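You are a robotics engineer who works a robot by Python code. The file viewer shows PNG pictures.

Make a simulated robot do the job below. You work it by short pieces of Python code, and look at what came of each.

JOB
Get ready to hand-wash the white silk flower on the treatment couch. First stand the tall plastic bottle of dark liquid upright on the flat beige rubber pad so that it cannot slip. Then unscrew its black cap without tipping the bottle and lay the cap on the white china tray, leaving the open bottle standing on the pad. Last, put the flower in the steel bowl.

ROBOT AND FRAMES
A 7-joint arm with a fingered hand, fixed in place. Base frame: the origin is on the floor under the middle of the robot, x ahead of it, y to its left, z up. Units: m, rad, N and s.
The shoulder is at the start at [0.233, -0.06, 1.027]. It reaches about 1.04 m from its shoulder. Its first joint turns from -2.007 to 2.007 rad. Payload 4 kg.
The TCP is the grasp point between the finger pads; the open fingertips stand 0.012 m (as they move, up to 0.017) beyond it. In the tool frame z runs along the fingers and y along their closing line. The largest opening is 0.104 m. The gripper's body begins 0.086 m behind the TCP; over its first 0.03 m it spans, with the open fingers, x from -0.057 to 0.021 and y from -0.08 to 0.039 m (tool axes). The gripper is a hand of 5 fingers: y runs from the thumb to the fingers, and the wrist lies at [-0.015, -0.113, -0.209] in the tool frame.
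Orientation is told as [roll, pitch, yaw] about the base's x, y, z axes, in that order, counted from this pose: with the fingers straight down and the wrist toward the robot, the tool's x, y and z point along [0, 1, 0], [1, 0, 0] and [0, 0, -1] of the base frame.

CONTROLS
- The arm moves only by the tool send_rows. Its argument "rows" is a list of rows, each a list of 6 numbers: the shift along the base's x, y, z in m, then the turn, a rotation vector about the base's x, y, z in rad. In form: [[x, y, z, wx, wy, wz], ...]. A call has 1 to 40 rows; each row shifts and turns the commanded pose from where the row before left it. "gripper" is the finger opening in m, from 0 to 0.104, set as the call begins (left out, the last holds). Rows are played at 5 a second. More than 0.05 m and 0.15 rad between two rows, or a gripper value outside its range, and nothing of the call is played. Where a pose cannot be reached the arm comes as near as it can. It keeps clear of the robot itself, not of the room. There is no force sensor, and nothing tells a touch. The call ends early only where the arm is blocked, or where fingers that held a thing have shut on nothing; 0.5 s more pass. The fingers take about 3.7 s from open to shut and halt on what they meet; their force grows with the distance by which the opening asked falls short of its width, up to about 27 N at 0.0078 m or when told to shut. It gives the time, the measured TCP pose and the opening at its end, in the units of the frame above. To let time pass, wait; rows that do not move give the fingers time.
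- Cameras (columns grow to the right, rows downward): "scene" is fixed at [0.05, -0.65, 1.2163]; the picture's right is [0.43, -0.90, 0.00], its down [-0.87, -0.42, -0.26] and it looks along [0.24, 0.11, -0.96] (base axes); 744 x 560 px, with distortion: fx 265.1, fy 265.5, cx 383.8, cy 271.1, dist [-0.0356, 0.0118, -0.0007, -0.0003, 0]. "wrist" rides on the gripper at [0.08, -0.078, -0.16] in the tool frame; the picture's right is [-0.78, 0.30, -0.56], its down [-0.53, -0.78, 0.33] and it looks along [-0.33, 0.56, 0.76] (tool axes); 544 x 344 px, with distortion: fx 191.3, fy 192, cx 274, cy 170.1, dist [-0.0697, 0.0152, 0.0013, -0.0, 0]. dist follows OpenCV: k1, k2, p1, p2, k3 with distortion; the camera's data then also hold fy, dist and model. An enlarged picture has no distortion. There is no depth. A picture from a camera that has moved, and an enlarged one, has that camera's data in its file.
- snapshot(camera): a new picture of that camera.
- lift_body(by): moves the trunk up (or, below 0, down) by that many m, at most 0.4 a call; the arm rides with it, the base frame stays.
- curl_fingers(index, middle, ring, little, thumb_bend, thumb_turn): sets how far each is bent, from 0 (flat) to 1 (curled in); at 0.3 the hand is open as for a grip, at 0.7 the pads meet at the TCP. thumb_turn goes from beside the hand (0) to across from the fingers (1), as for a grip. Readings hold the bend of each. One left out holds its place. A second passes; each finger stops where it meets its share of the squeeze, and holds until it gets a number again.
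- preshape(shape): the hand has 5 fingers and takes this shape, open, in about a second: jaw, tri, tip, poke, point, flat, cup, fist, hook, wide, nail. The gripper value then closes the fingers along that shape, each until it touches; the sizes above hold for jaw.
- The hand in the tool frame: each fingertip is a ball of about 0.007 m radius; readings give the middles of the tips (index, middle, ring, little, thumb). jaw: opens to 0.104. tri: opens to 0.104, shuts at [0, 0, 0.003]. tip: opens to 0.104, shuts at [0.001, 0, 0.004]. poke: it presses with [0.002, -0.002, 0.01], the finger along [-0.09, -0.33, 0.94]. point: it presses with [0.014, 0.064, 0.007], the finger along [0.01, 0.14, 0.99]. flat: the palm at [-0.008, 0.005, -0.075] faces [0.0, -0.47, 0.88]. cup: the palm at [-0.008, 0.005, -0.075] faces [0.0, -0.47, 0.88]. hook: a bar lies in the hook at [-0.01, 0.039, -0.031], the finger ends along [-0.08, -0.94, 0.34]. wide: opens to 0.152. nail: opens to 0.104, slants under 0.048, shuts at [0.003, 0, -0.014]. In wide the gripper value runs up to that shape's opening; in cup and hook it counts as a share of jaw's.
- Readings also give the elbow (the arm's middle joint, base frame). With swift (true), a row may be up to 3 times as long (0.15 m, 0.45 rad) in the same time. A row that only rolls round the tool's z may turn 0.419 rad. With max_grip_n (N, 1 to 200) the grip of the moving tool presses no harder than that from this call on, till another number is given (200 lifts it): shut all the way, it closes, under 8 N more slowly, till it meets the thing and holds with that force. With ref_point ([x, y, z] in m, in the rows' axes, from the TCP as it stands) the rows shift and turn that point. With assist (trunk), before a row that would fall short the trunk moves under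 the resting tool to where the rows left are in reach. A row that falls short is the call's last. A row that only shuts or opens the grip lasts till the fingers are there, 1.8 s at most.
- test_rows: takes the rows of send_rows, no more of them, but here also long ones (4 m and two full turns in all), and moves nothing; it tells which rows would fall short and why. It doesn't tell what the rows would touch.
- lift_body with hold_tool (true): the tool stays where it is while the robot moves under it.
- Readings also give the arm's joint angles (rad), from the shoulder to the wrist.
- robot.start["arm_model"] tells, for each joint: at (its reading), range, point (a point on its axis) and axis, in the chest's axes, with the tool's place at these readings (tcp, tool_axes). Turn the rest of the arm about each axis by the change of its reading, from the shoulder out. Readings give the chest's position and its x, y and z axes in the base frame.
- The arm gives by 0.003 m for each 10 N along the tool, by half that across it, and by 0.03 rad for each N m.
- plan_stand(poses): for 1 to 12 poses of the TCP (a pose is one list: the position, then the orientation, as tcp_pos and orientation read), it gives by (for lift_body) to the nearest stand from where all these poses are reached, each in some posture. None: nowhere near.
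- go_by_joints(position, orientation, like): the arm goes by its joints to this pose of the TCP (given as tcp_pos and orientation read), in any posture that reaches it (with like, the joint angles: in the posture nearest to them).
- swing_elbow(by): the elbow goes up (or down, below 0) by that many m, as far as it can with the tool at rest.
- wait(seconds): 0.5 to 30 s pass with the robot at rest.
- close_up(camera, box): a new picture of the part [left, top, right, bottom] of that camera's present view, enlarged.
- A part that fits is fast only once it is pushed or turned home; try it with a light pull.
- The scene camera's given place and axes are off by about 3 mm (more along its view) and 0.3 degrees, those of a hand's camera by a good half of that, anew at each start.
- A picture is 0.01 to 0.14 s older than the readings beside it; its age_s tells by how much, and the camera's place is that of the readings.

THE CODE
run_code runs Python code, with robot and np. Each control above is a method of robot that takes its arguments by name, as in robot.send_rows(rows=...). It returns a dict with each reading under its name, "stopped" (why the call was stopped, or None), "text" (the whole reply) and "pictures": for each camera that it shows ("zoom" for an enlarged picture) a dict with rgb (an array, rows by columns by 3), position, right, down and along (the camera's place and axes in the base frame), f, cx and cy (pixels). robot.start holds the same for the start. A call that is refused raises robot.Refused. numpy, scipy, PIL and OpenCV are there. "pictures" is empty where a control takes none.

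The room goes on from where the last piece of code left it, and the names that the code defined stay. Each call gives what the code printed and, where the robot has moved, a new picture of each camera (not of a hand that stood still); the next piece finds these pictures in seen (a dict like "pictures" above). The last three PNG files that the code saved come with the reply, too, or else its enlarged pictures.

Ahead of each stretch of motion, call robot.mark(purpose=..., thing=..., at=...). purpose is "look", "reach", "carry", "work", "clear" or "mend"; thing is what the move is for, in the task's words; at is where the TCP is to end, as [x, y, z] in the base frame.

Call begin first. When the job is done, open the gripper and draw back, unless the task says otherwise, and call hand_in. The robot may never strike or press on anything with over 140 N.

Request:
begin()

```text
The code runs in /workdir/runs/start0.
t: 0.0
tcp_pos: [0.7607, -0.2384, 0.9383]
orientation: [0.001, 0.002, -0.001]
finger_gap: 0.1037
shape: jaw
bend: [0.3, 0.3, 0.3, 0.3, 0.3, 0.97]
fingertips: [[0.0062, 0.0577, 0.0031], [-0.0111, 0.059, 0.0044], [-0.0283, 0.0583, -0.0002], [-0.0431, 0.057, -0.0192], [0.0005, -0.0592, 0.0011]]
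joint angles: [1.094, 0.471, 0.812, 2.089, -0.595, 0.131, 0.122]
elbow: [0.3623, -0.2384, 1.391]
trunk travel left (down, up): [-0.562, 0.348]
chest position: [0.2337, -0.0002, 1.0259]
chest axes: [[1.0, 0.0, -0.0009], [0.0, 1.0, 0.0007], [0.0009, -0.0007, 1.0]]
at 0 s; pictures: scene, wrist
```

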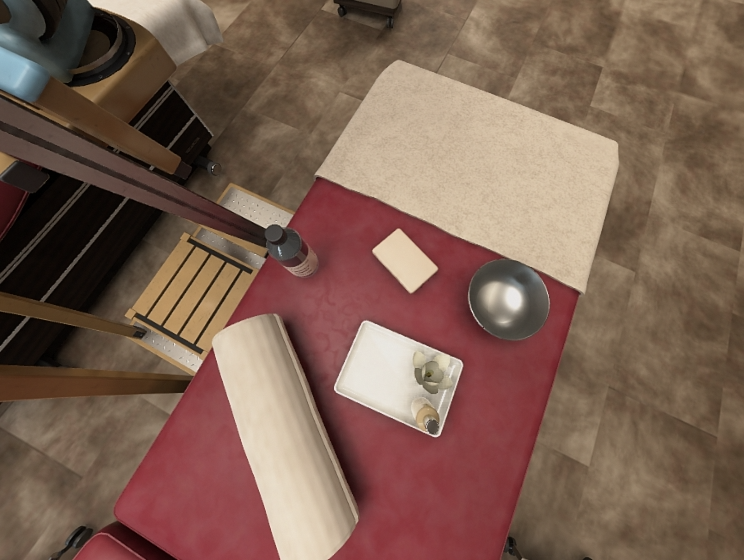

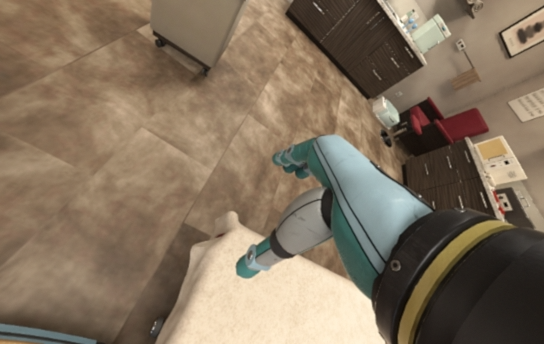

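```python
import numpy as np, json
from PIL import Image
print(robot.start.keys())
for k,v in robot.start.items():
    if k!='pictures': print(k, v)
for c,p in robot.start['pictures'].items():
    print(c,{k:v for k,v in p.items() if k!='rgb'})
r=robot.close_up(camera='scene',box=[240,205,364,298]); Z1=r['pictures']['zoom']; print({k:v for k,v in Z1.items() if k!='rgb'},Z1['rgb'].shape)
r=robot.close_up(camera='scene',box=[320,305,490,450]); Z2=r['pictures']['zoom']
r=robot.close_up(camera='scene',box=[360,205,570,360]); Z3=r['pictures']['zoom']
for i,z in enumerate([Z1,Z2,Z3]): Image.fromarray(z['rgb']).save(f'z{i+1}.png')
```

```text
dict_keys(['stopped', 'text', 't', 'tcp_pos', 'orientation', 'finger_gap', 'shape', 'bend', 'fingertips', 'joint angles', 'elbow', 'trunk travel left (down, up)', 'chest position', 'chest axes', 'pictures', 'arm_model'])
stopped None
text t: 0.0
tcp_pos: [0.7607, -0.2384, 0.9383]
orientation: [0.001, 0.002, -0.001]
finger_gap: 0.1037
shape: jaw
bend: [0.3, 0.3, 0.3, 0.3, 0.3, 0.97]
fingertips: [[0.0062, 0.0577, 0.0031], [-0.0111, 0.059, 0.0044], [-0.0283, 0.0583, -0.0002], [-0.0431, 0.057, -0.0192], [0.0005, -0.0592, 0.0011]]
joint angles: [1.094, 0.471, 0.812, 2.089, -0.595, 0.131, 0.122]
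elbow: [0.3623, -0.2384, 1.391]
trunk travel left (down, up): [-0.562, 0.348]
chest position: [0.2337, -0.0002, 1.0259]
chest axes: [[1.0, 0.0, -0.0009], [0.0, 1.0, 0.0007], [0.0009, -0.0007, 1.0]]
t 0.0
tcp_pos [0.7607, -0.2384, 0.9383]
orientation [0.001, 0.002, -0.001]
finger_gap 0.1037
shape jaw
bend [0.3, 0.3, 0.3, 0.3, 0.3, 0.97]
fingertips [[0.0062, 0.0577, 0.0031], [-0.0111, 0.059, 0.0044], [-0.0283, 0.0583, -0.0002], [-0.0431, 0.057, -0.0192], [0.0005, -0.0592, 0.0011]]
joint angles [1.094, 0.471, 0.812, 2.089, -0.595, 0.131, 0.122]
elbow [0.3623, -0.2384, 1.391]
trunk travel left (down, up) [-0.562, 0.348]
chest position [0.2337, -0.0002, 1.0259]
chest axes [[1.0, 0.0, -0.0009], [0.0, 1.0, 0.0007], [0.0009, -0.0007, 1.0]]
arm_model {'at': [1.09432, 0.47211, 0.81088, 2.09003, -0.59481, 0.1309, 0.12182], 'range': [[-1.95477, 1.95477], [-0.31416, 2.70526], [-2.56563, 2.56563], [0.03491, 2.56563], [-2.86234, 2.86234], [-2.00713, 2.00713], [-3.00197, 3.00197]], 'point': [[-0.0008, -0.0594, -0.0994], [-0.0009, -0.0593, 0.0006], [0.0255, -0.1106, 0.114], [0.1242, -0.2389, 0.3659], [0.2342, -0.2553, 0.3049], [0.4133, -0.2514, 0.1225], [0.4555, -0.2514, 0.0667]], 'axis': [[0.0009, -0.0007, -1.0], [0.8886, 0.4587, 0.0005], [0.2078, -0.4035, 0.8911], [0.3157, 0.8899, 0.3293], [0.7007, 0.0154, -0.7132], [-0.097, 0.9925, -0.074], [0.6025, -0.0006, -0.7981]], 'slides': [False, False, False, False, False, False, False], 'tcp': [0.527, -0.2365, -0.0866], 'tool_axes': [[0.0, 1.0, -0.0007], [1.0, 0.0, 0.0009], [0.0009, -0.0007, -1.0]]}
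scene {'position': array([ 0.05  , -0.65  ,  1.2163]), 'right': array([ 0.4347, -0.9006,  0.    ]), 'down': array([-0.8687, -0.4193, -0.2638]), 'along': array([ 0.2376,  0.1147, -0.9646]), 'f': 265.1, 'cx': 383.8, 'cy': 271.1, 'fy': 265.5, 'dist': array([-0.0356,  0.0118, -0.0007, -0.0003,  0.    ]), 'model': 'radial', 'age_s': 0.131}
wrist {'position': array([ 0.6846, -0.1563,  1.0979]), 'right': array([ 0.2972, -0.7764,  0.5558]), 'down': array([-0.7768, -0.535 , -0.3321]), 'along': array([ 0.5552, -0.3331, -0.7621]), 'f': 191.3, 'cx': 274.0, 'cy': 170.1, 'fy': 192.0, 'dist': array([-0.0697,  0.0152,  0.0013, -0.    ,  0.    ]), 'model': 'radial', 'age_s': 0.114}
{'position': array([ 0.05  , -0.65  ,  1.2163]), 'right': array([ 0.4347, -0.9006,  0.    ]), 'down': array([-0.8687, -0.4193, -0.2638]), 'along': array([ 0.2376,  0.1147, -0.9646]), 'f': 1570.7, 'cx': 861.1, 'cy': 399.0, 'age_s': 0.131} (564, 744, 3)
at 0 s; pictures: z1.png, z2.png, z3.png
```

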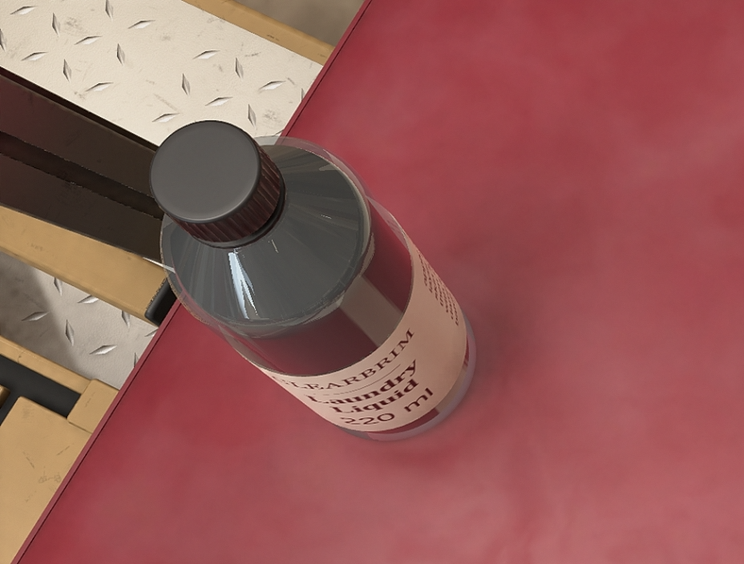

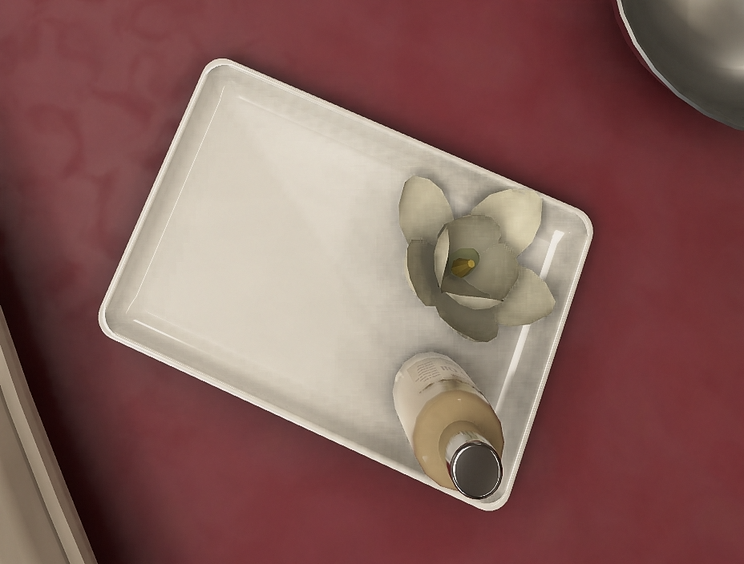

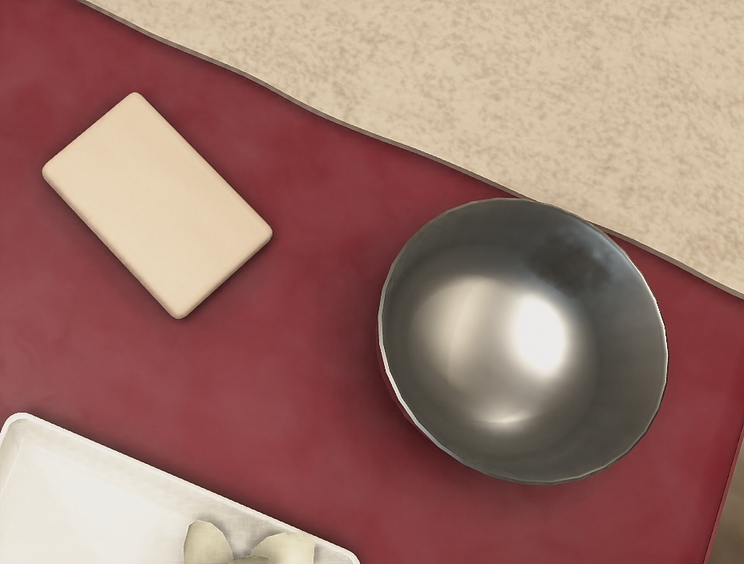

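```python
import cv2
from scipy.spatial.transform import Rotation as Rot
def ray(p,u,v):
    f=p['f']; fy=p.get('fy',f)
    if 'dist' in p and p['dist'] is not None:
        K=np.array([[f,0,p['cx']],[0,fy,p['cy']],[0,0,1.]])
        x,y=cv2.undistortPointsIter(np.array([[[u,v]]],float),K,np.array(p['dist'],float),None,None,(3,100,1e-9))[0,0]
    else: x,y=(u-p['cx'])/f,(v-p['cy'])/fy
    d=np.array(p['along'])+x*np.array(p['right'])+y*np.array(p['down'])
    return np.array(p['position']),d/np.linalg.norm(d)
def onz(p,u,v,z):
    o,d=ray(p,u,v); return o+d*(z-o[2])/d[2]
def proj(p,X):
    X=np.atleast_2d(np.array(X,float))-np.array(p['position'])
    c=np.stack([X@np.array(p['right']),X@np.array(p['down']),X@np.array(p['along'])],1)
    f=p['f']; fy=p.get('fy',f)
    K=np.array([[f,0,p['cx']],[0,fy,p['cy']],[0,0,1.]])
    dist=np.array(p['dist'],float) if p.get('dist') is not None else np.zeros(5)
    return cv2.projectPoints(c,np.zeros(3),np.zeros(3),K,dist)[0][:,0]
def tri(rs):
    A=np.zeros((3,3));b=np.zeros(3)
    for o,d in rs:
        M=np.eye(3)-np.outer(d,d);A+=M;b+=M@o
    X=np.linalg.solve(A,b)
    return X,[float(np.linalg.norm(np.cross(X-o,d))) for o,d in rs]
S0=robot.start['pictures']['scene'];W0=robot.start['pictures']['wrist']
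A=robot.close_up(camera='wrist',box=[140,190,380,344])['pictures']['zoom']
B=robot.close_up(camera='scene',box=[290,40,490,200])['pictures']['zoom']
Image.fromarray(A['rgb']).save('a.png');Image.fromarray(B['rgb']).save('b.png')
Image.fromarray(S0['rgb']).resize((1488,1120),Image.LANCZOS).save('c.png')
```

```text
at 0 s; pictures: a.png, b.png, c.png
```

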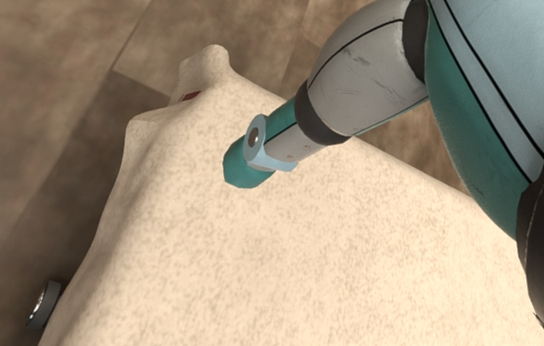

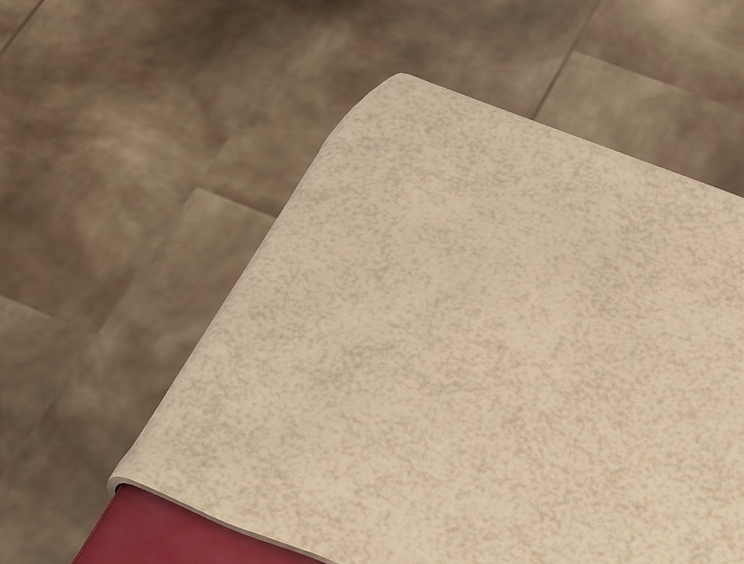

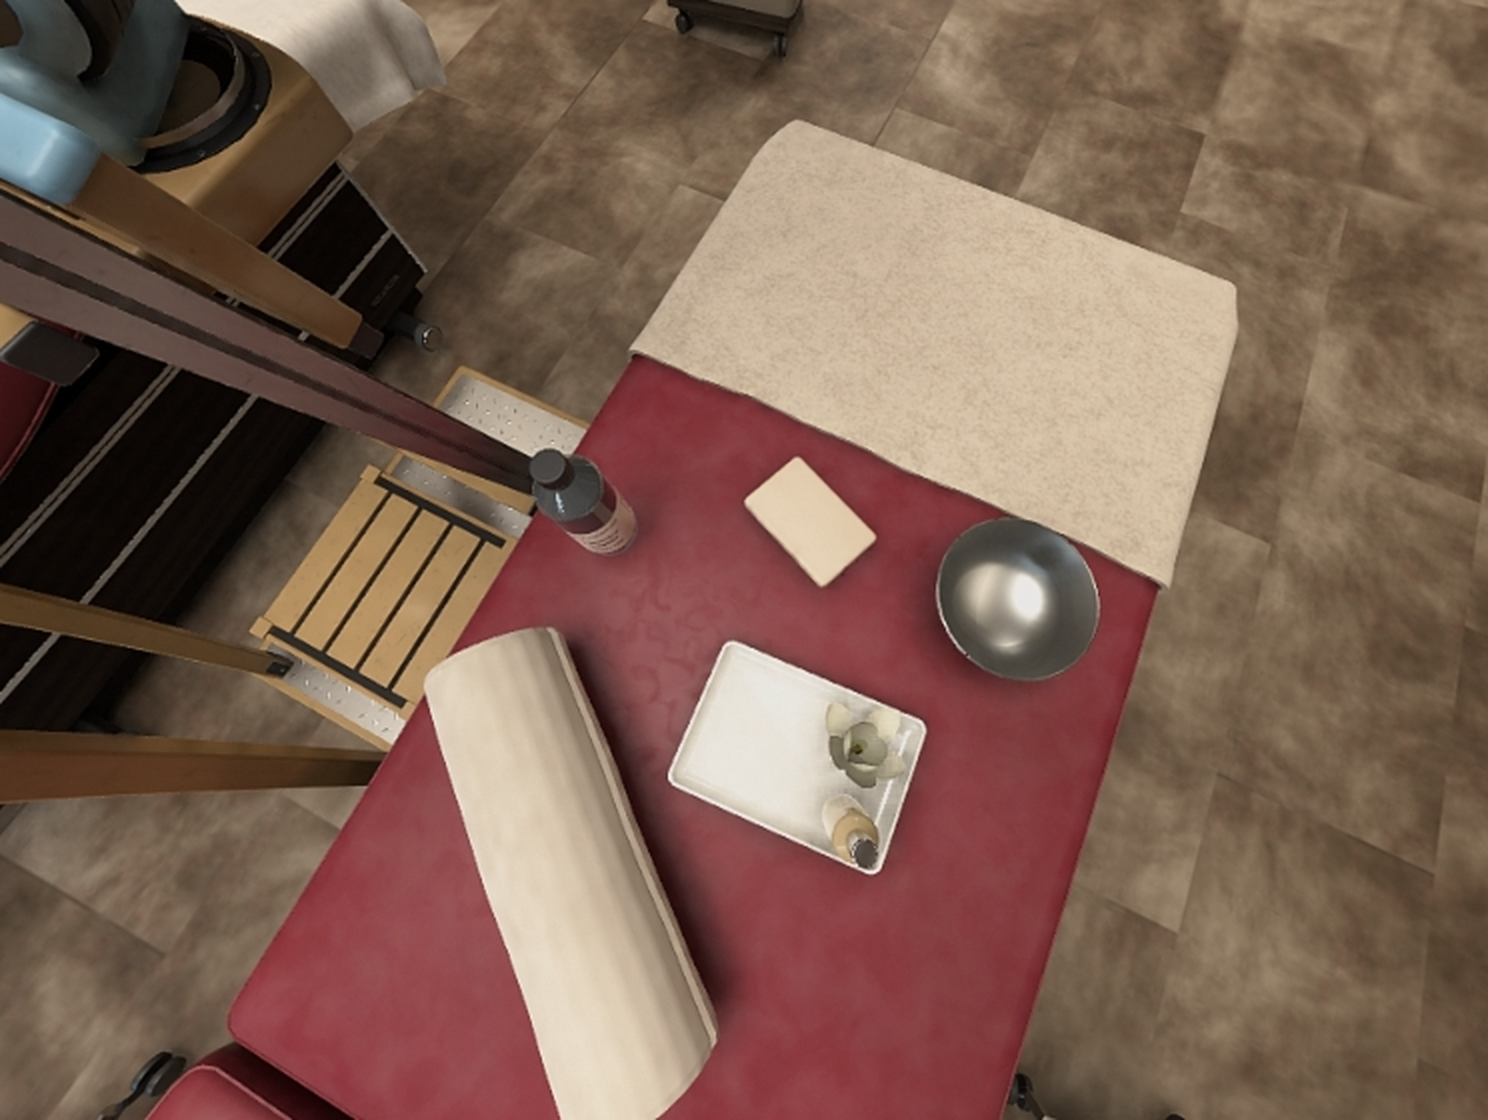

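```python
np.set_printoptions(precision=4,suppress=True,linewidth=150)
print(tri([ray(A,215,75),ray(B,400,75)]))
print(tri([ray(A,215,50),ray(B,400,75)]))
for z in [0.6,0.65,0.7,0.75]:
    print(z,'far edge',onz(A,280,98,z),onz(A,460,192,z),onz(B,420,79,z),onz(B,740,196,z))
    print('   left',onz(A,130,200,z),onz(B,330,140,z),onz(B,130,455,z), onz(Z1,340,48,z),onz(Z1,30,545,z))
    print('   right edge',onz(S0,578,300,z),onz(S0,503,555,z))
    print('   bottle',onz(Z1,388,355,z),'pad',onz(Z3,157,205,z),'tray',onz(Z2,218,58,z),onz(Z2,595,215,z),onz(Z2,500,513,z),onz(Z2,97,330,z))
```

```text
(array([ 0.8206, -0.32  ,  0.6081]), [0.007659150948991913, 0.007659150948992142])
(array([ 0.853 , -0.3098,  0.5858]), [0.004082383852471897, 0.004082383852471927])
0.6 far edge [ 0.8298 -0.4147  0.6   ] [ 0.8307 -0.7958  0.6   ] [ 0.8428 -0.3377  0.6   ] [ 0.8409 -0.6421  0.6   ]
   left [ 0.6662 -0.2876  0.6   ] [ 0.7435 -0.296   0.6   ] [ 0.386  -0.2958  0.6   ] [ 0.2457 -0.3049  0.6   ] [ 0.0044 -0.3059  0.6   ]
   right edge [ 0.3384 -1.024   0.6   ] [-0.2044 -1.0254  0.6   ]
   bottle [ 0.1343 -0.3939  0.6   ] pad [ 0.2478 -0.612   0.6   ] tray [ 0.0778 -0.589   0.6   ] [ 0.0927 -0.8262  0.6   ] [-0.0722 -0.8354  0.6   ] [-0.0867 -0.5959  0.6   ]
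0.65 far edge [ 0.8152 -0.3887  0.65  ] [ 0.816  -0.7316  0.65  ] [ 0.7785 -0.363   0.65  ] [ 0.7767 -0.6427  0.65  ]
   left [ 0.6681 -0.2745  0.65  ] [ 0.6872 -0.3247  0.65  ] [ 0.3587 -0.3245  0.65  ] [ 0.2298 -0.3329  0.65  ] [ 0.0081 -0.3338  0.65  ]
   right edge [ 0.315  -0.9937  0.65  ] [-0.1838 -0.9949  0.65  ]
   bottle [ 0.1275 -0.4147  0.65  ] pad [ 0.2318 -0.6151  0.65  ] tray [ 0.0756 -0.594   0.65  ] [ 0.0892 -0.8119  0.65  ] [-0.0623 -0.8203  0.65  ] [-0.0756 -0.6003  0.65  ]
0.7 far edge [ 0.8006 -0.3628  0.7   ] [ 0.8014 -0.6674  0.7   ] [ 0.7142 -0.3884  0.7   ] [ 0.7126 -0.6434  0.7   ]
   left [ 0.6699 -0.2613  0.7   ] [ 0.6309 -0.3534  0.7   ] [ 0.3314 -0.3532  0.7   ] [ 0.2139 -0.3609  0.7   ] [ 0.0118 -0.3617  0.7   ]
   right edge [ 0.2916 -0.9633  0.7   ] [-0.1631 -0.9645  0.7   ]
   bottle [ 0.1207 -0.4355  0.7   ] pad [ 0.2157 -0.6182  0.7   ] tray [ 0.0733 -0.5989  0.7   ] [ 0.0858 -0.7976  0.7   ] [-0.0524 -0.8053  0.7   ] [-0.0645 -0.6047  0.7   ]
0.75 far edge [ 0.786  -0.3368  0.75  ] [ 0.7867 -0.6031  0.75  ] [ 0.6499 -0.4137  0.75  ] [ 0.6484 -0.644   0.75  ]
   left [ 0.6718 -0.2481  0.75  ] [ 0.5747 -0.3822  0.75  ] [ 0.3042 -0.382   0.75  ] [ 0.198  -0.3889  0.75  ] [ 0.0155 -0.3897  0.75  ]
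   right edge [ 0.2682 -0.933   0.75  ] [-0.1425 -0.934   0.75  ]
   bottle [ 0.1138 -0.4563  0.75  ] pad [ 0.1997 -0.6212  0.75  ] tray [ 0.0711 -0.6039  0.75  ] [ 0.0823 -0.7833  0.75  ] [-0.0424 -0.7902  0.75  ] [-0.0534 -0.6091  0.75  ]
at 0 s; pictures: none, as the robot has not moved
```

```python
from scipy.optimize import least_squares
from PIL import ImageDraw
def circ(c,r,n=120):
    t=np.linspace(0,2*np.pi,n); return np.stack([c[0]+r*np.cos(t),c[1]+r*np.sin(t),np.full(n,c[2])],1)
def overlay(p,curves,name,scale=1,pts=None):
    im=Image.fromarray(p['rgb']); im=im.resize((im.width*scale,im.height*scale),Image.LANCZOS); d=ImageDraw.Draw(im)
    cols=['lime','yellow','cyan','magenta','orange','white','blue']
    for i,c in enumerate(curves):
        q=(proj(p,c)+0.5)*scale-0.5; d.line([tuple(a) for a in q],fill=cols[i%7],width=1)
    if pts is not None:
        for a in (proj(p,pts)+0.5)*scale-0.5: d.ellipse([a[0]-3,a[1]-3,a[0]+3,a[1]+3],outline='red')
    im.save(name)
def fitcirc(p,px,z):
    P=np.array([onz(p,u,v,z) for u,v in px])[:,:2]
    s=least_squares(lambda a:np.linalg.norm(P-a[:2],axis=1)-a[2],[*P.mean(0),0.02]); return s.x,np.abs(s.fun).max()
Image.fromarray(Z1['rgb'][90:470,120:510]).resize((1170,1140),Image.LANCZOS).save('a.png')
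```

```text
at 0 s; pictures: a.png
```

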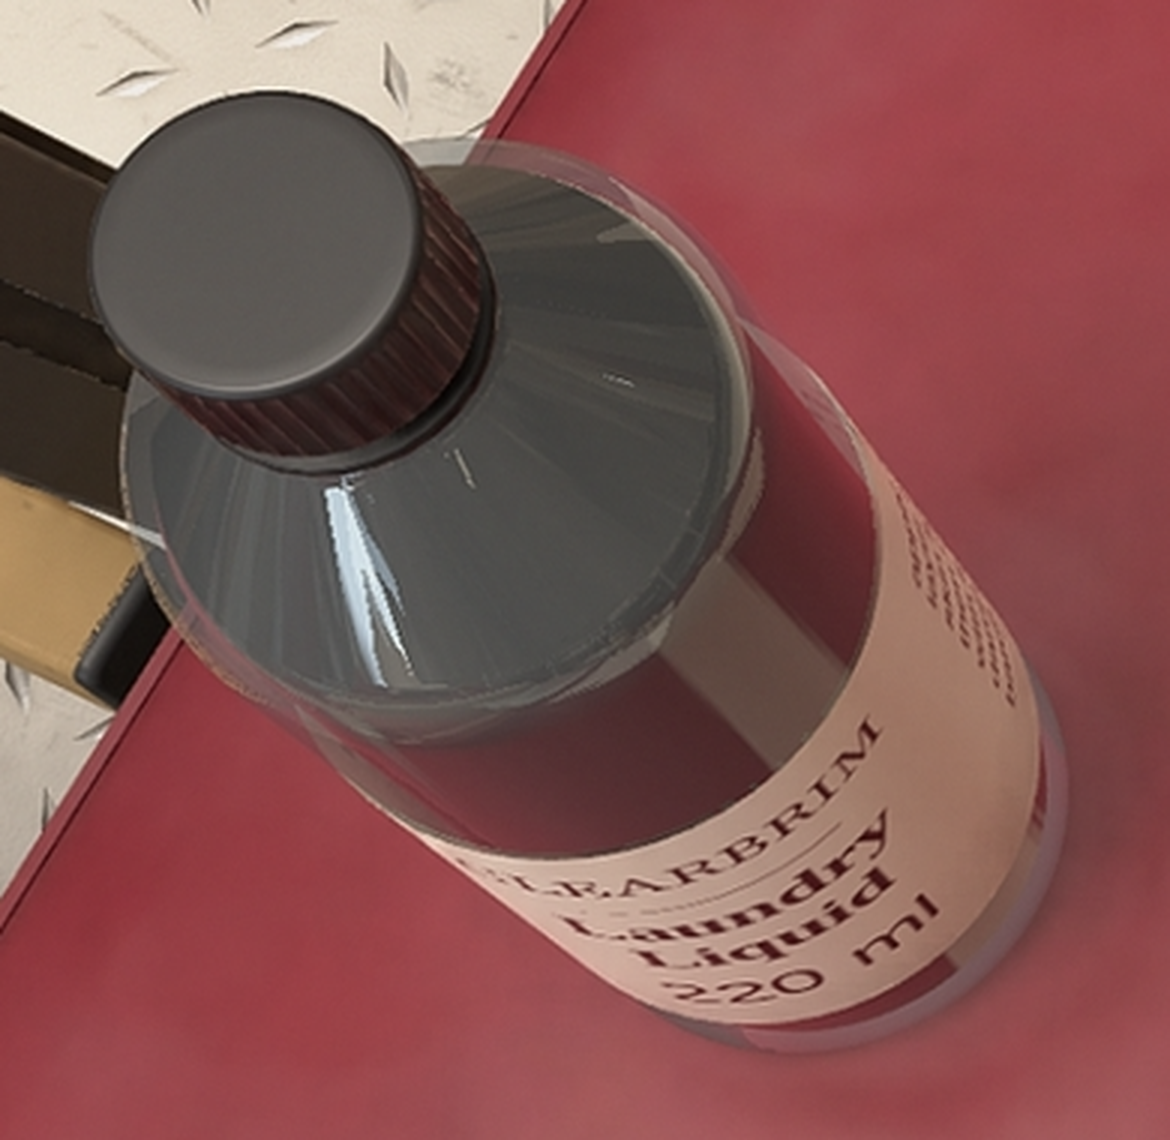

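```python
cv=lambda L:[((u+0.5)/3-0.5+120,(v+0.5)/3-0.5+90) for u,v in L]
captop=cv([(88,255),(110,180),(180,113),(270,90),(350,110),(405,165),(422,230),(400,315),(330,380),(240,400),(160,380),(105,325)])
capbot=cv([(480,290),(465,360),(420,415),(340,455),(280,456)])
labtop=cv([(878,520),(875,620),(840,700),(780,770),(680,832),(560,857),(470,848)])
labbot=cv([(1038,740),(1025,840),(950,950),(850,1010),(760,1024)])
base=cv([(1070,790),(1052,880),(1000,960),(920,1025),(820,1052)])
sh=cv([(120,470),(145,580),(200,660),(470,138),(600,163),(680,222)])
def fitb(z0):
    def res(a):
        x,y,r,rc,zc,zcb,zl1,zl2,zs=a; out=[]
        for px,z,rr in [(captop,zc,rc),(capbot,zcb,rc),(labtop,zl1,r),(labbot,zl2,r),(base,z0+0.002,r),(sh,zs,r)]:
            out+=[np.linalg.norm(onz(Z1,u,v,z)[:2]-[x,y])-rr for u,v in px]
        return np.array(out)
    s=least_squares(res,[0.134,-0.395,0.033,0.016,0.79,0.77,0.68,0.62,0.74]); return s.x,np.abs(s.fun).max()
for z0 in [0.595,0.605,0.615]: print(z0,fitb(z0))
a,_=fitb(0.605)
overlay(Z1,[circ([a[0],a[1],z],r) for z,r in [(a[4],a[3]),(a[5],a[3]),(a[6],a[2]),(a[7],a[2]),(0.605,a[2]),(a[8],a[2])]],'a.png',2)
```

```text
0.595 (array([ 0.134 , -0.3949,  0.0346,  0.0164,  0.7882,  0.7725,  0.6915,  0.6133,  0.7379]), np.float64(0.0004763626300666596))
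0.605 (array([ 0.1327, -0.3991,  0.0341,  0.0161,  0.7951,  0.7796,  0.7   ,  0.623 ,  0.7456]), np.float64(0.0004686706689759068))
0.615 (array([ 0.1313, -0.4032,  0.0335,  0.0159,  0.802 ,  0.7868,  0.7084,  0.6328,  0.7533]), np.float64(0.000460978700629458))
at 0 s; pictures: a.png
```

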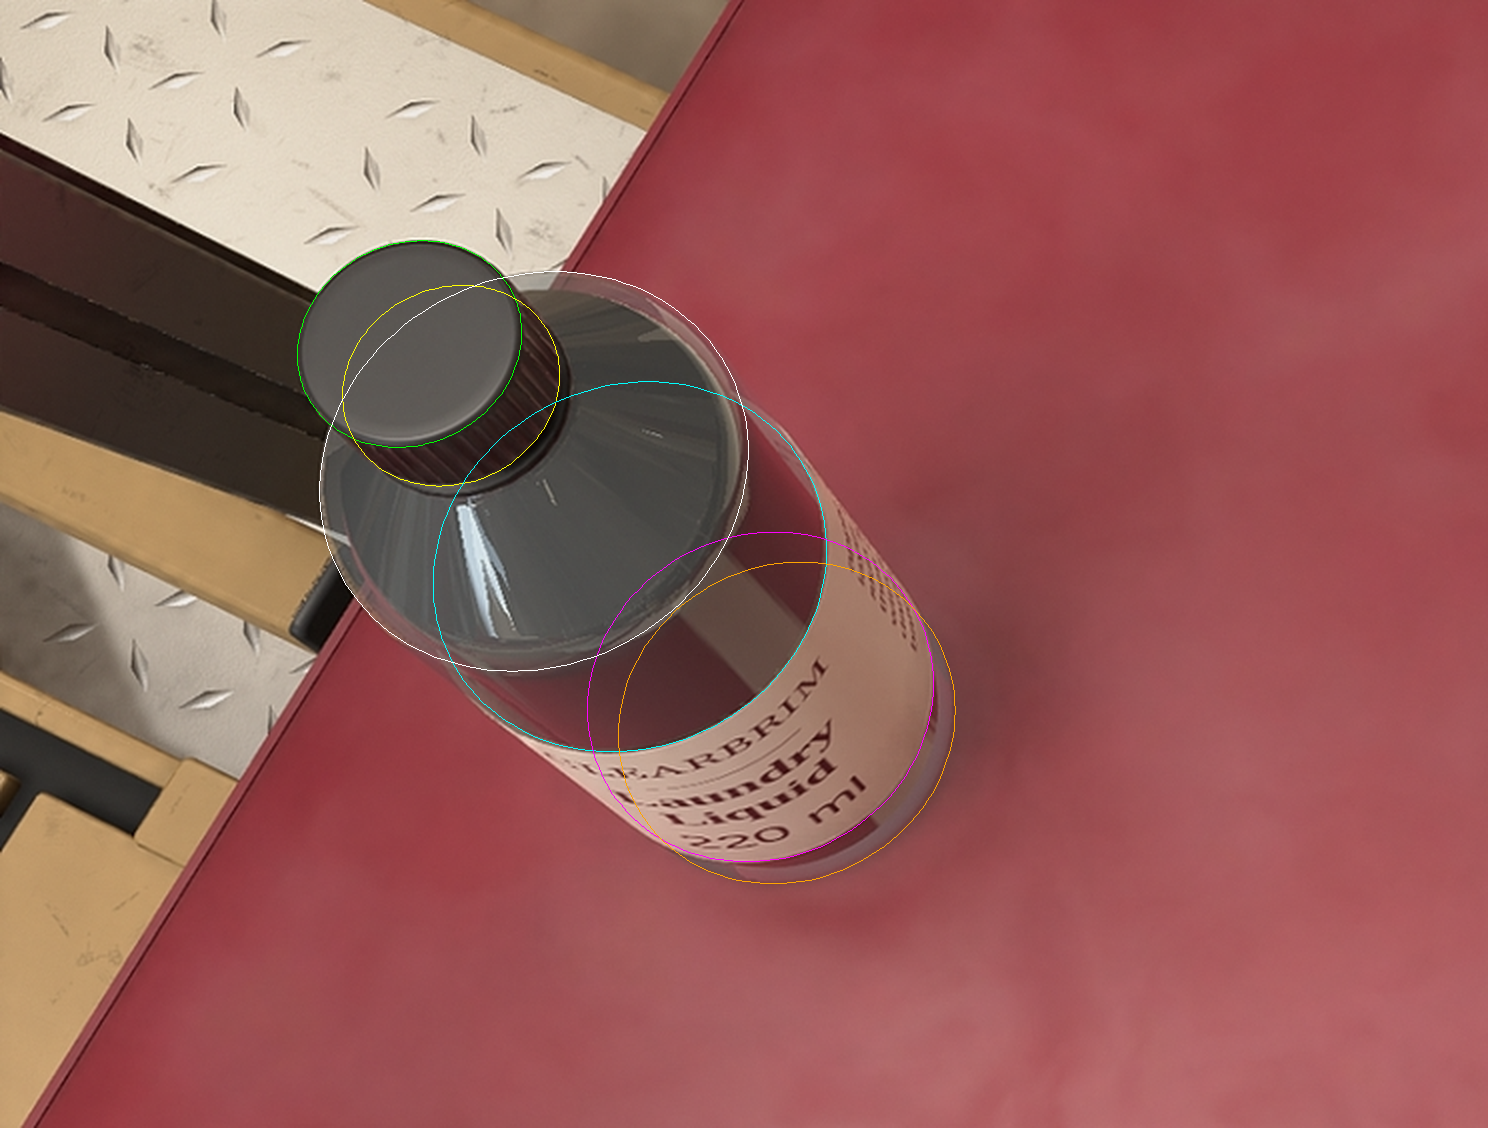

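```python
R0=np.array([[0,1,0],[1,0,0],[0,0,-1.]]).T
def Rof(o): return Rot.from_euler('xyz',o).as_matrix()@R0
st=robot.start
p0=np.array(st['tcp_pos'])
def tr(rows):
    try:
        r=robot.test_rows(rows=[list(map(float,x)) for x in rows]); return r['text']
    except robot.Refused as e: return 'REF '+str(e)
pb=np.array([0.133,-0.399,0.87]); pp=np.array([0.246,-0.612,0.80])
for y in [-1.57,-2.5,-3.0,-3.5,-4.0,-4.4]:
    mid=np.array([0.45,-0.48,0.92])
    rows=[[*(mid-p0),0,0,y/2],[*(pb-mid),0,0,y/2],[0,0,-0.085,0,0,0]]
    print(y,tr(rows))
print(robot.test_rows(rows=[[0,0,0.01,0,0,0]]))
```

```text
-1.57 would fall short: row 2, 3 (row 2: joint 4 at its end (1 is at the shoulder); short by 0.202 m and 0.489 rad; the last pose is in reach with the trunk moved by -0.2 m; with assist the robot looks for a place from which the rows are in reach)
fingertips at the last pose, as now bent (base frame): [[0.139, -0.456, 0.782], [0.122, -0.457, 0.781], [0.105, -0.457, 0.785], [0.09, -0.455, 0.804], [0.133, -0.339, 0.783]]
-2.5 would fall short: row 2, 3 (row 2: joint 4 at its end (1 is at the shoulder); short by 0.217 m and 0.82 rad; the last pose is in reach with the trunk moved by 0.15 m; with assist the robot looks for a place from which the rows are in reach)
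fingertips at the last pose, as now bent (base frame): [[0.091, -0.437, 0.782], [0.08, -0.424, 0.781], [0.069, -0.411, 0.785], [0.062, -0.397, 0.804], [0.181, -0.362, 0.783]]
-3.0 would fall short: row 2 (row 2: joint 4 at its end (1 is at the shoulder); short by 0.123 m and 0.559 rad; another posture of the arm reaches the last pose; with assist the robot looks for a place from which the rows are in reach)
fingertips at the last pose, as now bent (base frame): [[0.077, -0.412, 0.782], [0.073, -0.395, 0.781], [0.071, -0.378, 0.785], [0.071, -0.363, 0.804], [0.192, -0.389, 0.783]]
-3.5 every row is in reach
fingertips at the last pose, as now bent (base frame): [[0.077, -0.383, 0.782], [0.082, -0.367, 0.781], [0.088, -0.351, 0.785], [0.095, -0.338, 0.804], [0.189, -0.418, 0.783]]
-4.0 every row is in reach
fingertips at the last pose, as now bent (base frame): [[0.091, -0.358, 0.782], [0.103, -0.346, 0.781], [0.116, -0.335, 0.785], [0.129, -0.327, 0.804], [0.172, -0.442, 0.783]]
-4.4 every row is in reach
fingertips at the last pose, as now bent (base frame): [[0.11, -0.344, 0.782], [0.126, -0.338, 0.781], [0.142, -0.333, 0.785], [0.157, -0.33, 0.804], [0.152, -0.454, 0.783]]
{'stopped': None, 'text': 'every row is in reach\nfingertips at the last pose, as now bent (base frame): [[0.819, -0.231, 0.946], [0.82, -0.248, 0.945], [0.82, -0.265, 0.949], [0.818, -0.28, 0.968], [0.702, -0.237, 0.947]]', 'every row is in reach': '', 'fingertips at the last pose, as now bent (base frame)': [[0.819, -0.231, 0.946], [0.82, -0.248, 0.945], [0.82, -0.265, 0.949], [0.818, -0.28, 0.968], [0.702, -0.237, 0.947]], 'pictures': {}}
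at 0 s; pictures: scene, wrist
```

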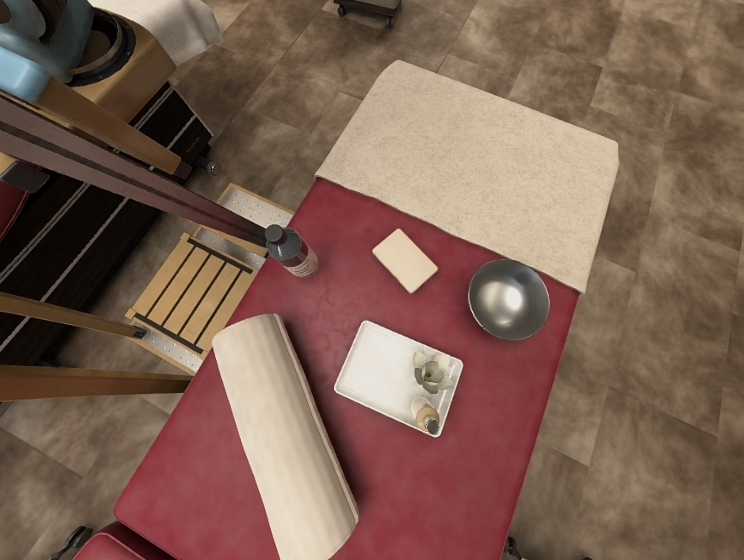

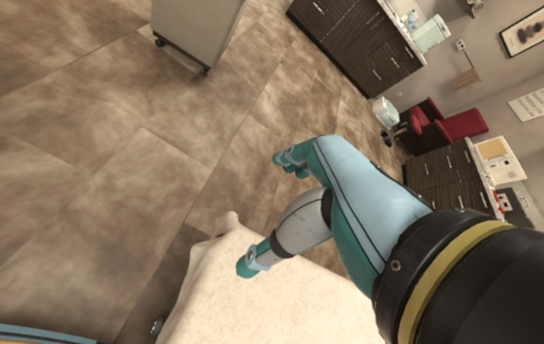

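```python
AM=st['arm_model']
def fk(q):
    T=np.eye(4); pts=[]
    for i in range(7):
        a=np.array(AM['axis'][i]);a/=np.linalg.norm(a);p=np.array(AM['point'][i])
        pts.append(T[:3,:3]@p+T[:3,3])
        R=Rot.from_rotvec(a*(q[i]-AM['at'][i])).as_matrix(); M=np.eye(4);M[:3,:3]=R;M[:3,3]=p-R@p; T=T@M
    return T[:3,:3]@np.array(AM['tcp'])+T[:3,3],T[:3,:3]@np.array(AM['tool_axes']).T,np.array(pts)
for y in [-3.5,-4.0,-4.4,-4.8,-5.2,-5.6]:
  for turn in [0,3.5,4.7,5.5,6.3]:
    mid=np.array([0.45,-0.48,0.92])
    rows=[[*(mid-p0),0,0,y/2],[*(pb-mid),0,0,y/2],[0,0,-0.085,0,0,0],[0,0,0.04,0,0,0],[*(pp-pb)[:2],0,0,0,0],[0,0,-0.03,0,0,0]]
    n=int(round(turn/0.4))
    rows+=[[0,0,0,0,0,turn/max(n,1)]]*n
    print(y,turn,tr(rows).split('\n')[0])
```

```text
-3.5 0 every row is in reach
-3.5 3.5 every row is in reach
-3.5 4.7 every row is in reach
-3.5 5.5 every row is in reach
-3.5 6.3 every row is in reach
-4.0 0 every row is in reach
-4.0 3.5 every row is in reach
-4.0 4.7 every row is in reach
-4.0 5.5 every row is in reach
-4.0 6.3 every row is in reach
-4.4 0 every row is in reach
-4.4 3.5 every row is in reach
-4.4 4.7 every row is in reach
-4.4 5.5 every row is in reach
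-4.4 6.3 every row is in reach
-4.8 0 every row is in reach
-4.8 3.5 every row is in reach
-4.8 4.7 every row is in reach
-4.8 5.5 every row is in reach
-4.8 6.3 every row is in reach
-5.2 0 every row is in reach
-5.2 3.5 every row is in reach
-5.2 4.7 every row is in reach
-5.2 5.5 every row is in reach
-5.2 6.3 every row is in reach
-5.6 0 would fall short: row 5, 6 (row 5: joint 6, 7 at its end (1 is at the shoulder); short by 0.041 m and 0.0 rad; another posture of the arm reaches the last pose; with assist the robot looks for a place from which the rows are in reach)
-5.6 3.5 would fall short: row 5, 6 (row 5: joint 6, 7 at its end (1 is at the shoulder); short by 0.041 m and 0.0 rad; another posture of the arm reaches the last pose; with assist the robot looks for a place from which the rows are in reach)
-5.6 4.7 would fall short: row 5, 6 (row 5: joint 6, 7 at its end (1 is at the shoulder); short by 0.041 m and 0.0 rad; another posture of the arm reaches the last pose; with assist the robot looks for a place from which the rows are in reach)
-5.6 5.5 would fall short: row 5, 6 (row 5: joint 6, 7 at its end (1 is at the shoulder); short by 0.041 m and 0.0 rad; another posture of the arm reaches the last pose; with assist the robot looks for a place from which the rows are in reach)
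-5.6 6.3 would fall short: row 5, 6 (row 5: joint 6, 7 at its end (1 is at the shoulder); short by 0.041 m and 0.0 rad; another posture of the arm reaches the last pose; with assist the robot looks for a place from which the rows are in reach)
at 0 s; pictures: scene, wrist
```

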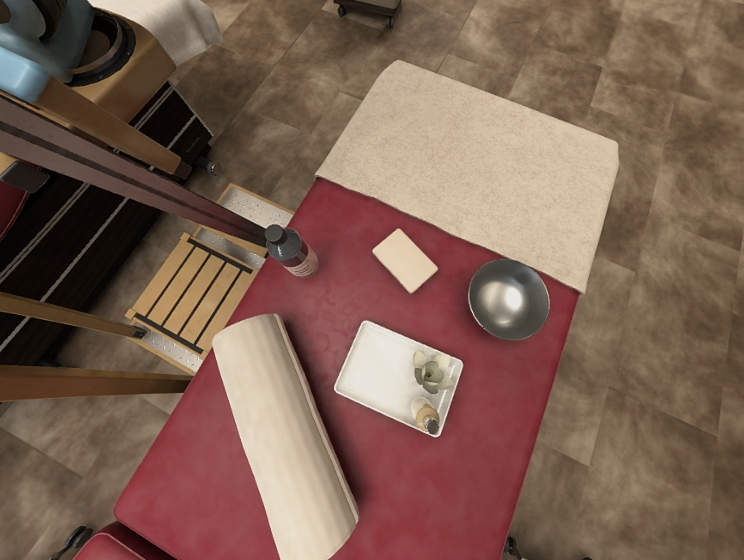

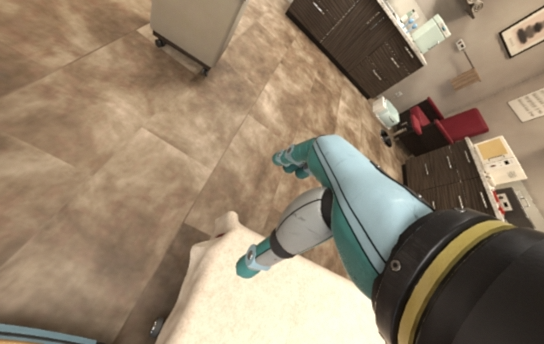

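```python
CH=np.array(st['chest position']); CA=np.array(st['chest axes']).T
lim=np.array(AM['range'])
def ik(p,R,q):
    q=np.array(q,float)
    for it in range(60):
        P,Rr,_=fk(q); e=np.r_[CA.T@(p-CH)-P,Rot.from_matrix(CA.T@R@Rr.T).as_rotvec()]
        if np.linalg.norm(e)<1e-5:break
        J=np.zeros((6,7))
        for i in range(7):
            d=q.copy();d[i]+=1e-5;P2,R2,_=fk(d);J[:,i]=np.r_[P2-P,Rot.from_matrix(R2@Rr.T).as_rotvec()]/1e-5
        q+=J.T@np.linalg.solve(J@J.T+1e-4*np.eye(6),e)
    return q
q=np.array(AM['at']);y0=-4.6
way=[(p0,0),(np.array([0.45,-0.48,0.92]),y0/2),(pb,y0),(pp,y0),(pp,y0+9)]
for k in range(4):
    n=10 if k<3 else 36
    for s in np.linspace(0,1,n+1)[1:]:
        p=way[k][0]*(1-s)+way[k+1][0]*s;y=way[k][1]*(1-s)+way[k+1][1]*s
        q=ik(p,Rof([0,0,y]),q)
        if k==3 and round(s*n)%2==0 or s==1: print(k,round(y,2),q.round(2),(fk(q)[2][3]+CH).round(2))
for y in [-4.2,-4.6,-5.0]:
  for turn in [7.0,7.8]:
    mid=np.array([0.45,-0.48,0.92])
    rows=[[*(mid-p0),0,0,y/2],[*(pb-mid),0,0,y/2],[0,0,-0.085,0,0,0],[0,0,0.04,0,0,0],[*(pp-pb)[:2],0,0,0,0],[0,0,-0.03,0,0,0]]
    n=int(round(turn/0.4))
    rows+=[[0,0,0,0,0,turn/max(n,1)]]*n
    print(y,turn,tr(rows).split('\n')[0])
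def wcam(p,R):
    Rs=Rof(st['orientation']); w=dict(W0)
    w['position']=p+R@Rs.T@(W0['position']-p0)
    for k in ['right','down','along']: w[k]=R@Rs.T@W0[k]
    return w
things=np.array([[0.133,-0.399,0.795],[0.133,-0.399,0.605],[0.246,-0.612,0.61],[0.0,-0.66,0.61],[0.04,-0.78,0.64],[0.24,-0.86,0.68]])
for p,y in [([0.5,-0.45,0.92],-1.9),([0.45,-0.48,0.92],-2.3),([0.38,-0.49,0.91],-2.8),([0.3,-0.48,0.9],-3.3),([0.22,-0.45,0.88],-3.9),(pb,-4.6)]:
    print(p,y,proj(wcam(np.array(p),Rof([0,0,y])),things).round().tolist())
```

```text
0 -2.3 [-0.12  0.78 -1.3   2.18  0.26  0.51  1.08] [ 0.54 -0.06  1.32]
1 -4.6 [ 0.76  1.15 -1.42  2.13  0.64  1.43  1.95] [ 0.49 -0.36  1.19]
2 -4.6 [ 0.9   1.35 -1.23  1.4   0.85  1.76  2.4 ] [ 0.46 -0.41  1.11]
3 -4.1 [ 0.78  1.34 -1.24  1.49  0.7   1.53  2.02] [ 0.5  -0.38  1.11]
3 -3.6 [ 0.65  1.3  -1.24  1.65  0.62  1.19  1.64] [ 0.54 -0.34  1.13]
3 -3.1 [ 0.57  1.2  -1.18  1.85  0.6   0.77  1.25] [ 0.55 -0.31  1.17]
3 -2.6 [ 0.62  0.99 -1.    2.03  0.58  0.29  0.8 ] [ 0.51 -0.3   1.24]
3 -2.1 [ 0.95  0.72 -0.6   2.16  0.37 -0.14  0.39] [ 0.39 -0.32  1.32]
3 -1.6 [ 1.44  0.62 -0.15  2.19 -0.15 -0.31  0.23] [ 0.26 -0.34  1.35]
3 -1.1 [ 1.95  0.66  0.33  2.12 -0.85 -0.23  0.23] [ 0.14 -0.33  1.34]
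3 -0.6 [ 2.6   1.26  1.27  1.98 -1.26  0.54 -0.2 ] [-0.1  -0.3   1.14]
3 -0.1 [ 2.57  1.47  1.44  1.79 -1.01  0.95 -0.89] [-0.1  -0.32  1.06]
3 0.4 [ 2.45  1.54  1.5   1.6  -0.91  1.32 -1.36] [-0.07 -0.36  1.04]
3 0.9 [ 2.32  1.55  1.51  1.45 -0.91  1.64 -1.77] [-0.03 -0.4   1.03]
3 1.4 [ 2.2   1.54  1.49  1.39 -1.    1.88 -2.16] [ 0.01 -0.43  1.04]
3 1.9 [ 2.13  1.52  1.46  1.43 -1.16  2.02 -2.55] [ 0.04 -0.44  1.04]
3 2.4 [ 2.11  1.49  1.43  1.55 -1.37  2.07 -2.95] [ 0.05 -0.44  1.06]
3 2.9 [ 2.14  1.44  1.41  1.74 -1.59  2.02 -3.34] [ 0.04 -0.44  1.07]
3 3.4 [ 2.21  1.39  1.38  1.93 -1.81  1.88 -3.72] [ 0.01 -0.42  1.09]
3 3.9 [ 2.32  1.35  1.37  2.09 -2.02  1.65 -4.11] [-0.02 -0.39  1.11]
3 4.4 [ 2.46  1.34  1.37  2.18 -2.16  1.33 -4.53] [-0.06 -0.35  1.12]
-4.2 7.0 every row is in reach
-4.2 7.8 every row is in reach
-4.6 7.0 every row is in reach
-4.6 7.8 every row is in reach
-5.0 7.0 every row is in reach
-5.0 7.8 every row is in reach
[0.5, -0.45, 0.92] -1.9 [[370.0, 262.0], [314.0, 261.0], [287.0, 188.0], [335.0, 190.0], [332.0, 158.0], [300.0, 117.0]]
[0.45, -0.48, 0.92] -2.3 [[354.0, 218.0], [303.0, 227.0], [256.0, 168.0], [305.0, 149.0], [293.0, 118.0], [246.0, 84.0]]
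[0.38, -0.49, 0.91] -2.8 [[327.0, 174.0], [280.0, 194.0], [206.0, 159.0], [253.0, 110.0], [224.0, 78.0], [146.0, 61.0]]
[0.3, -0.48, 0.9] -3.3 [[290.0, 152.0], [248.0, 180.0], [147.0, 187.0], [175.0, 96.0], [115.0, 70.0], [-58.0, 96.0]]
[0.22, -0.45, 0.88] -3.9 [[250.0, 156.0], [213.0, 188.0], [108.0, 279.0], [50.0, 143.0], [-170.0, 169.0], [-12091.0, 5537.0]]
[ 0.133 -0.399  0.87 ] -4.6 [[240.0, 218.0], [202.0, 231.0], [186.0, 381.0], [-53.0, 387.0], [-2066.0, 2406.0], [-6589.0, 16778.0]]
at 0 s; pictures: scene, wrist
```

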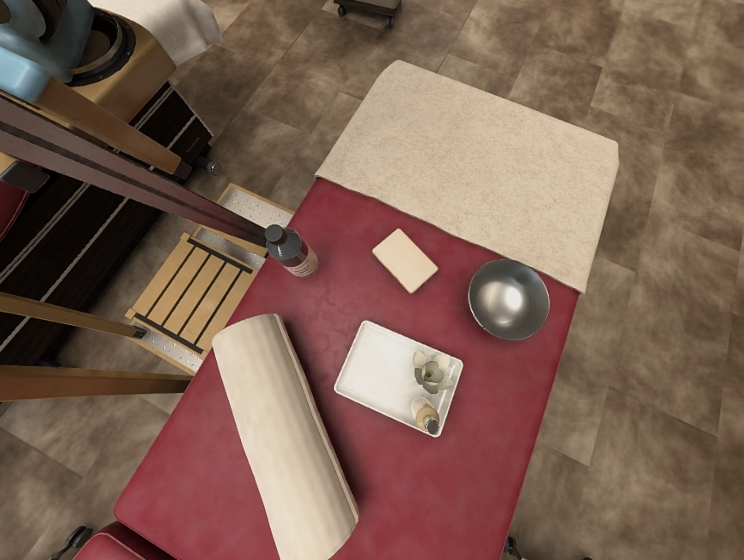

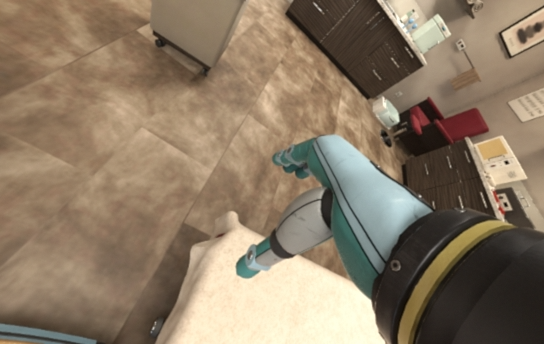

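```python
from scipy.interpolate import CubicSpline, PchipInterpolator
cmd={'p':p0.copy(),'y':0.0}
LOG=[]
def show(r):
    print({k:r.get(k) for k in ['stopped','t','tcp_pos','orientation','finger_gap','bend','joint angles','elbow','chest position']}); print('tips',r.get('fingertips')); print('cmd',cmd['p'],cmd['y']); LOG.append(r)
def rows_from(P):  # P: n x 4 (x,y,z,yaw) absolute
    prev=np.r_[cmd['p'],cmd['y']]; rows=[]
    for a in P:
        d=a-prev; rows.append([float(d[0]),float(d[1]),float(d[2]),0.,0.,float(d[3])]); prev=a
    return rows
def play(P,**kw):
    P=np.atleast_2d(np.array(P,float)); rows=rows_from(P)
    r=robot.send_rows(rows=rows,**kw); cmd['p']=P[-1,:3].copy(); cmd['y']=float(P[-1,3]); show(r)
    if r['stopped'] or 'short' in r['text']: print(r['text'])
    return r
def path(way,vmax=0.04,wmax=0.14,ramp=3):
    W=np.array([np.r_[cmd['p'],cmd['y']]]+[np.array(w,float) for w in way])
    cost=lambda D:np.maximum(np.linalg.norm(D[:,:3],axis=1)/vmax,np.abs(D[:,3])/wmax)
    s=np.r_[0,np.cumsum(cost(np.diff(W,axis=0)))]
    f=PchipInterpolator(s,W); u=np.linspace(0,s[-1],2000); Q=f(u)
    L=np.r_[0,np.cumsum(cost(np.diff(Q,axis=0)))]
    n=1
    while True:
        w=np.array([min(1,(i+1)/(ramp+0.5),(n-i)/(ramp+0.5)) for i in range(n)])
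        if w.sum()>=L[-1]:break
        n+=1
    return f(np.interp(np.cumsum(w)/w.sum()*L[-1],L,u))
P1=path([[0.55,-0.42,0.925,-1.6],[0.33,-0.485,0.90,-3.15]],ramp=2)
print(len(P1),tr(rows_from(P1)+[[0.133-0.33,-0.399+0.485,-0.06,0,0,-1.35],[0,0,-0.06,0,0,0]]))
robot.mark(purpose='reach',thing='tall plastic bottle of dark liquid (by its black cap)',at=[0.133,-0.399,0.79])
r=robot.preshape(shape='tri'); show(r)
r=play(P1)
W1=r['pictures'].get('wrist'); print(r['pictures'].keys())
```

```text
25 every row is in reach
fingertips at the last pose, as now bent (base frame): [[0.115, -0.342, 0.777], [0.132, -0.338, 0.776], [0.148, -0.334, 0.78], [0.163, -0.333, 0.799], [0.146, -0.455, 0.778]]
{'stopped': None, 't': 0.9, 'tcp_pos': [0.7619, -0.2386, 0.9368], 'orientation': [0.003, 0.002, -0.001], 'finger_gap': 0.102, 'bend': [0.31, 0.3, 0.93, 0.92, 0.3, 0.97], 'joint angles': [1.096, 0.473, 0.813, 2.091, -0.595, 0.131, 0.12], 'elbow': [0.3551, -0.2363, 1.3936], 'chest position': [0.2337, -0.0002, 1.0259]}
tips [[0.009, 0.0582, 0.0033], [-0.0091, 0.0592, 0.0044], [-0.026, -0.0068, -0.0528], [-0.038, -0.0093, -0.0553], [0.0005, -0.0592, 0.0011]]
cmd [ 0.7607 -0.2384  0.9383] 0.0
{'stopped': None, 't': 7.2, 'tcp_pos': [0.3311, -0.4838, 0.9009], 'orientation': [0.001, 0.0, 3.131], 'finger_gap': 0.102, 'bend': [0.31, 0.3, 0.95, 0.96, 0.3, 0.97], 'joint angles': [0.145, 0.956, -1.347, 2.107, 0.363, 0.913, 1.492], 'elbow': [0.5753, -0.1493, 1.2626], 'chest position': [0.2338, -0.0003, 1.0256]}
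tips [[0.009, 0.0582, 0.0033], [-0.0091, 0.0592, 0.0044], [-0.0251, -0.0067, -0.0551], [-0.0376, -0.0077, -0.0608], [-0.0006, -0.0607, 0.0018]]
cmd [ 0.33  -0.485  0.9  ] -3.15
dict_keys([])
at 7 s; pictures: scene, wrist
```

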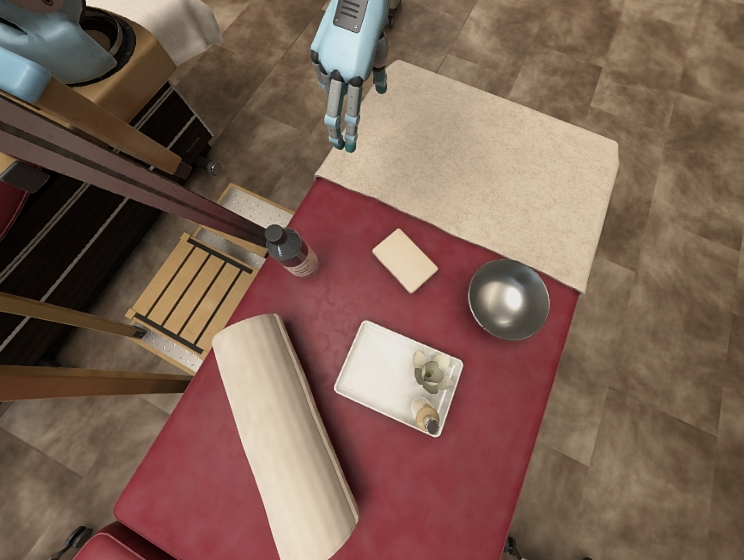

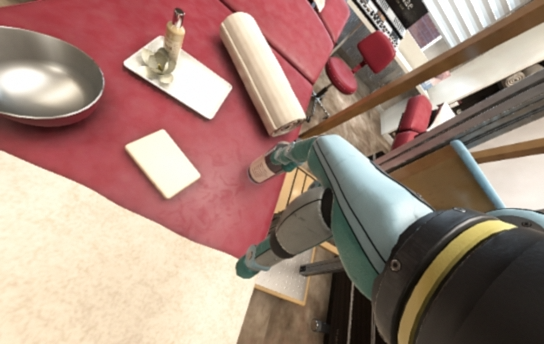

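```python
W1=seen['wrist'];S1=seen['scene']
def zoom(cam,box,name=None,scale=2):
    z=robot.close_up(camera=cam,box=[int(b) for b in box])['pictures']['zoom']
    if name:
        im=Image.fromarray(z['rgb']); im.resize((im.width*scale,im.height*scale),Image.LANCZOS).save(name)
    return z
Wp=zoom('wrist',[100,122,230,204],'a.png')
Wt=zoom('wrist',[85,0,283,125],'b.png')
Wb=zoom('wrist',[0,18,180,132],'c.png')
Wf=zoom('wrist',[115,35,206,93])
Wbo=zoom('wrist',[220,135,311,193])
```

```text
at 7 s; pictures: a.png, b.png, c.png
```

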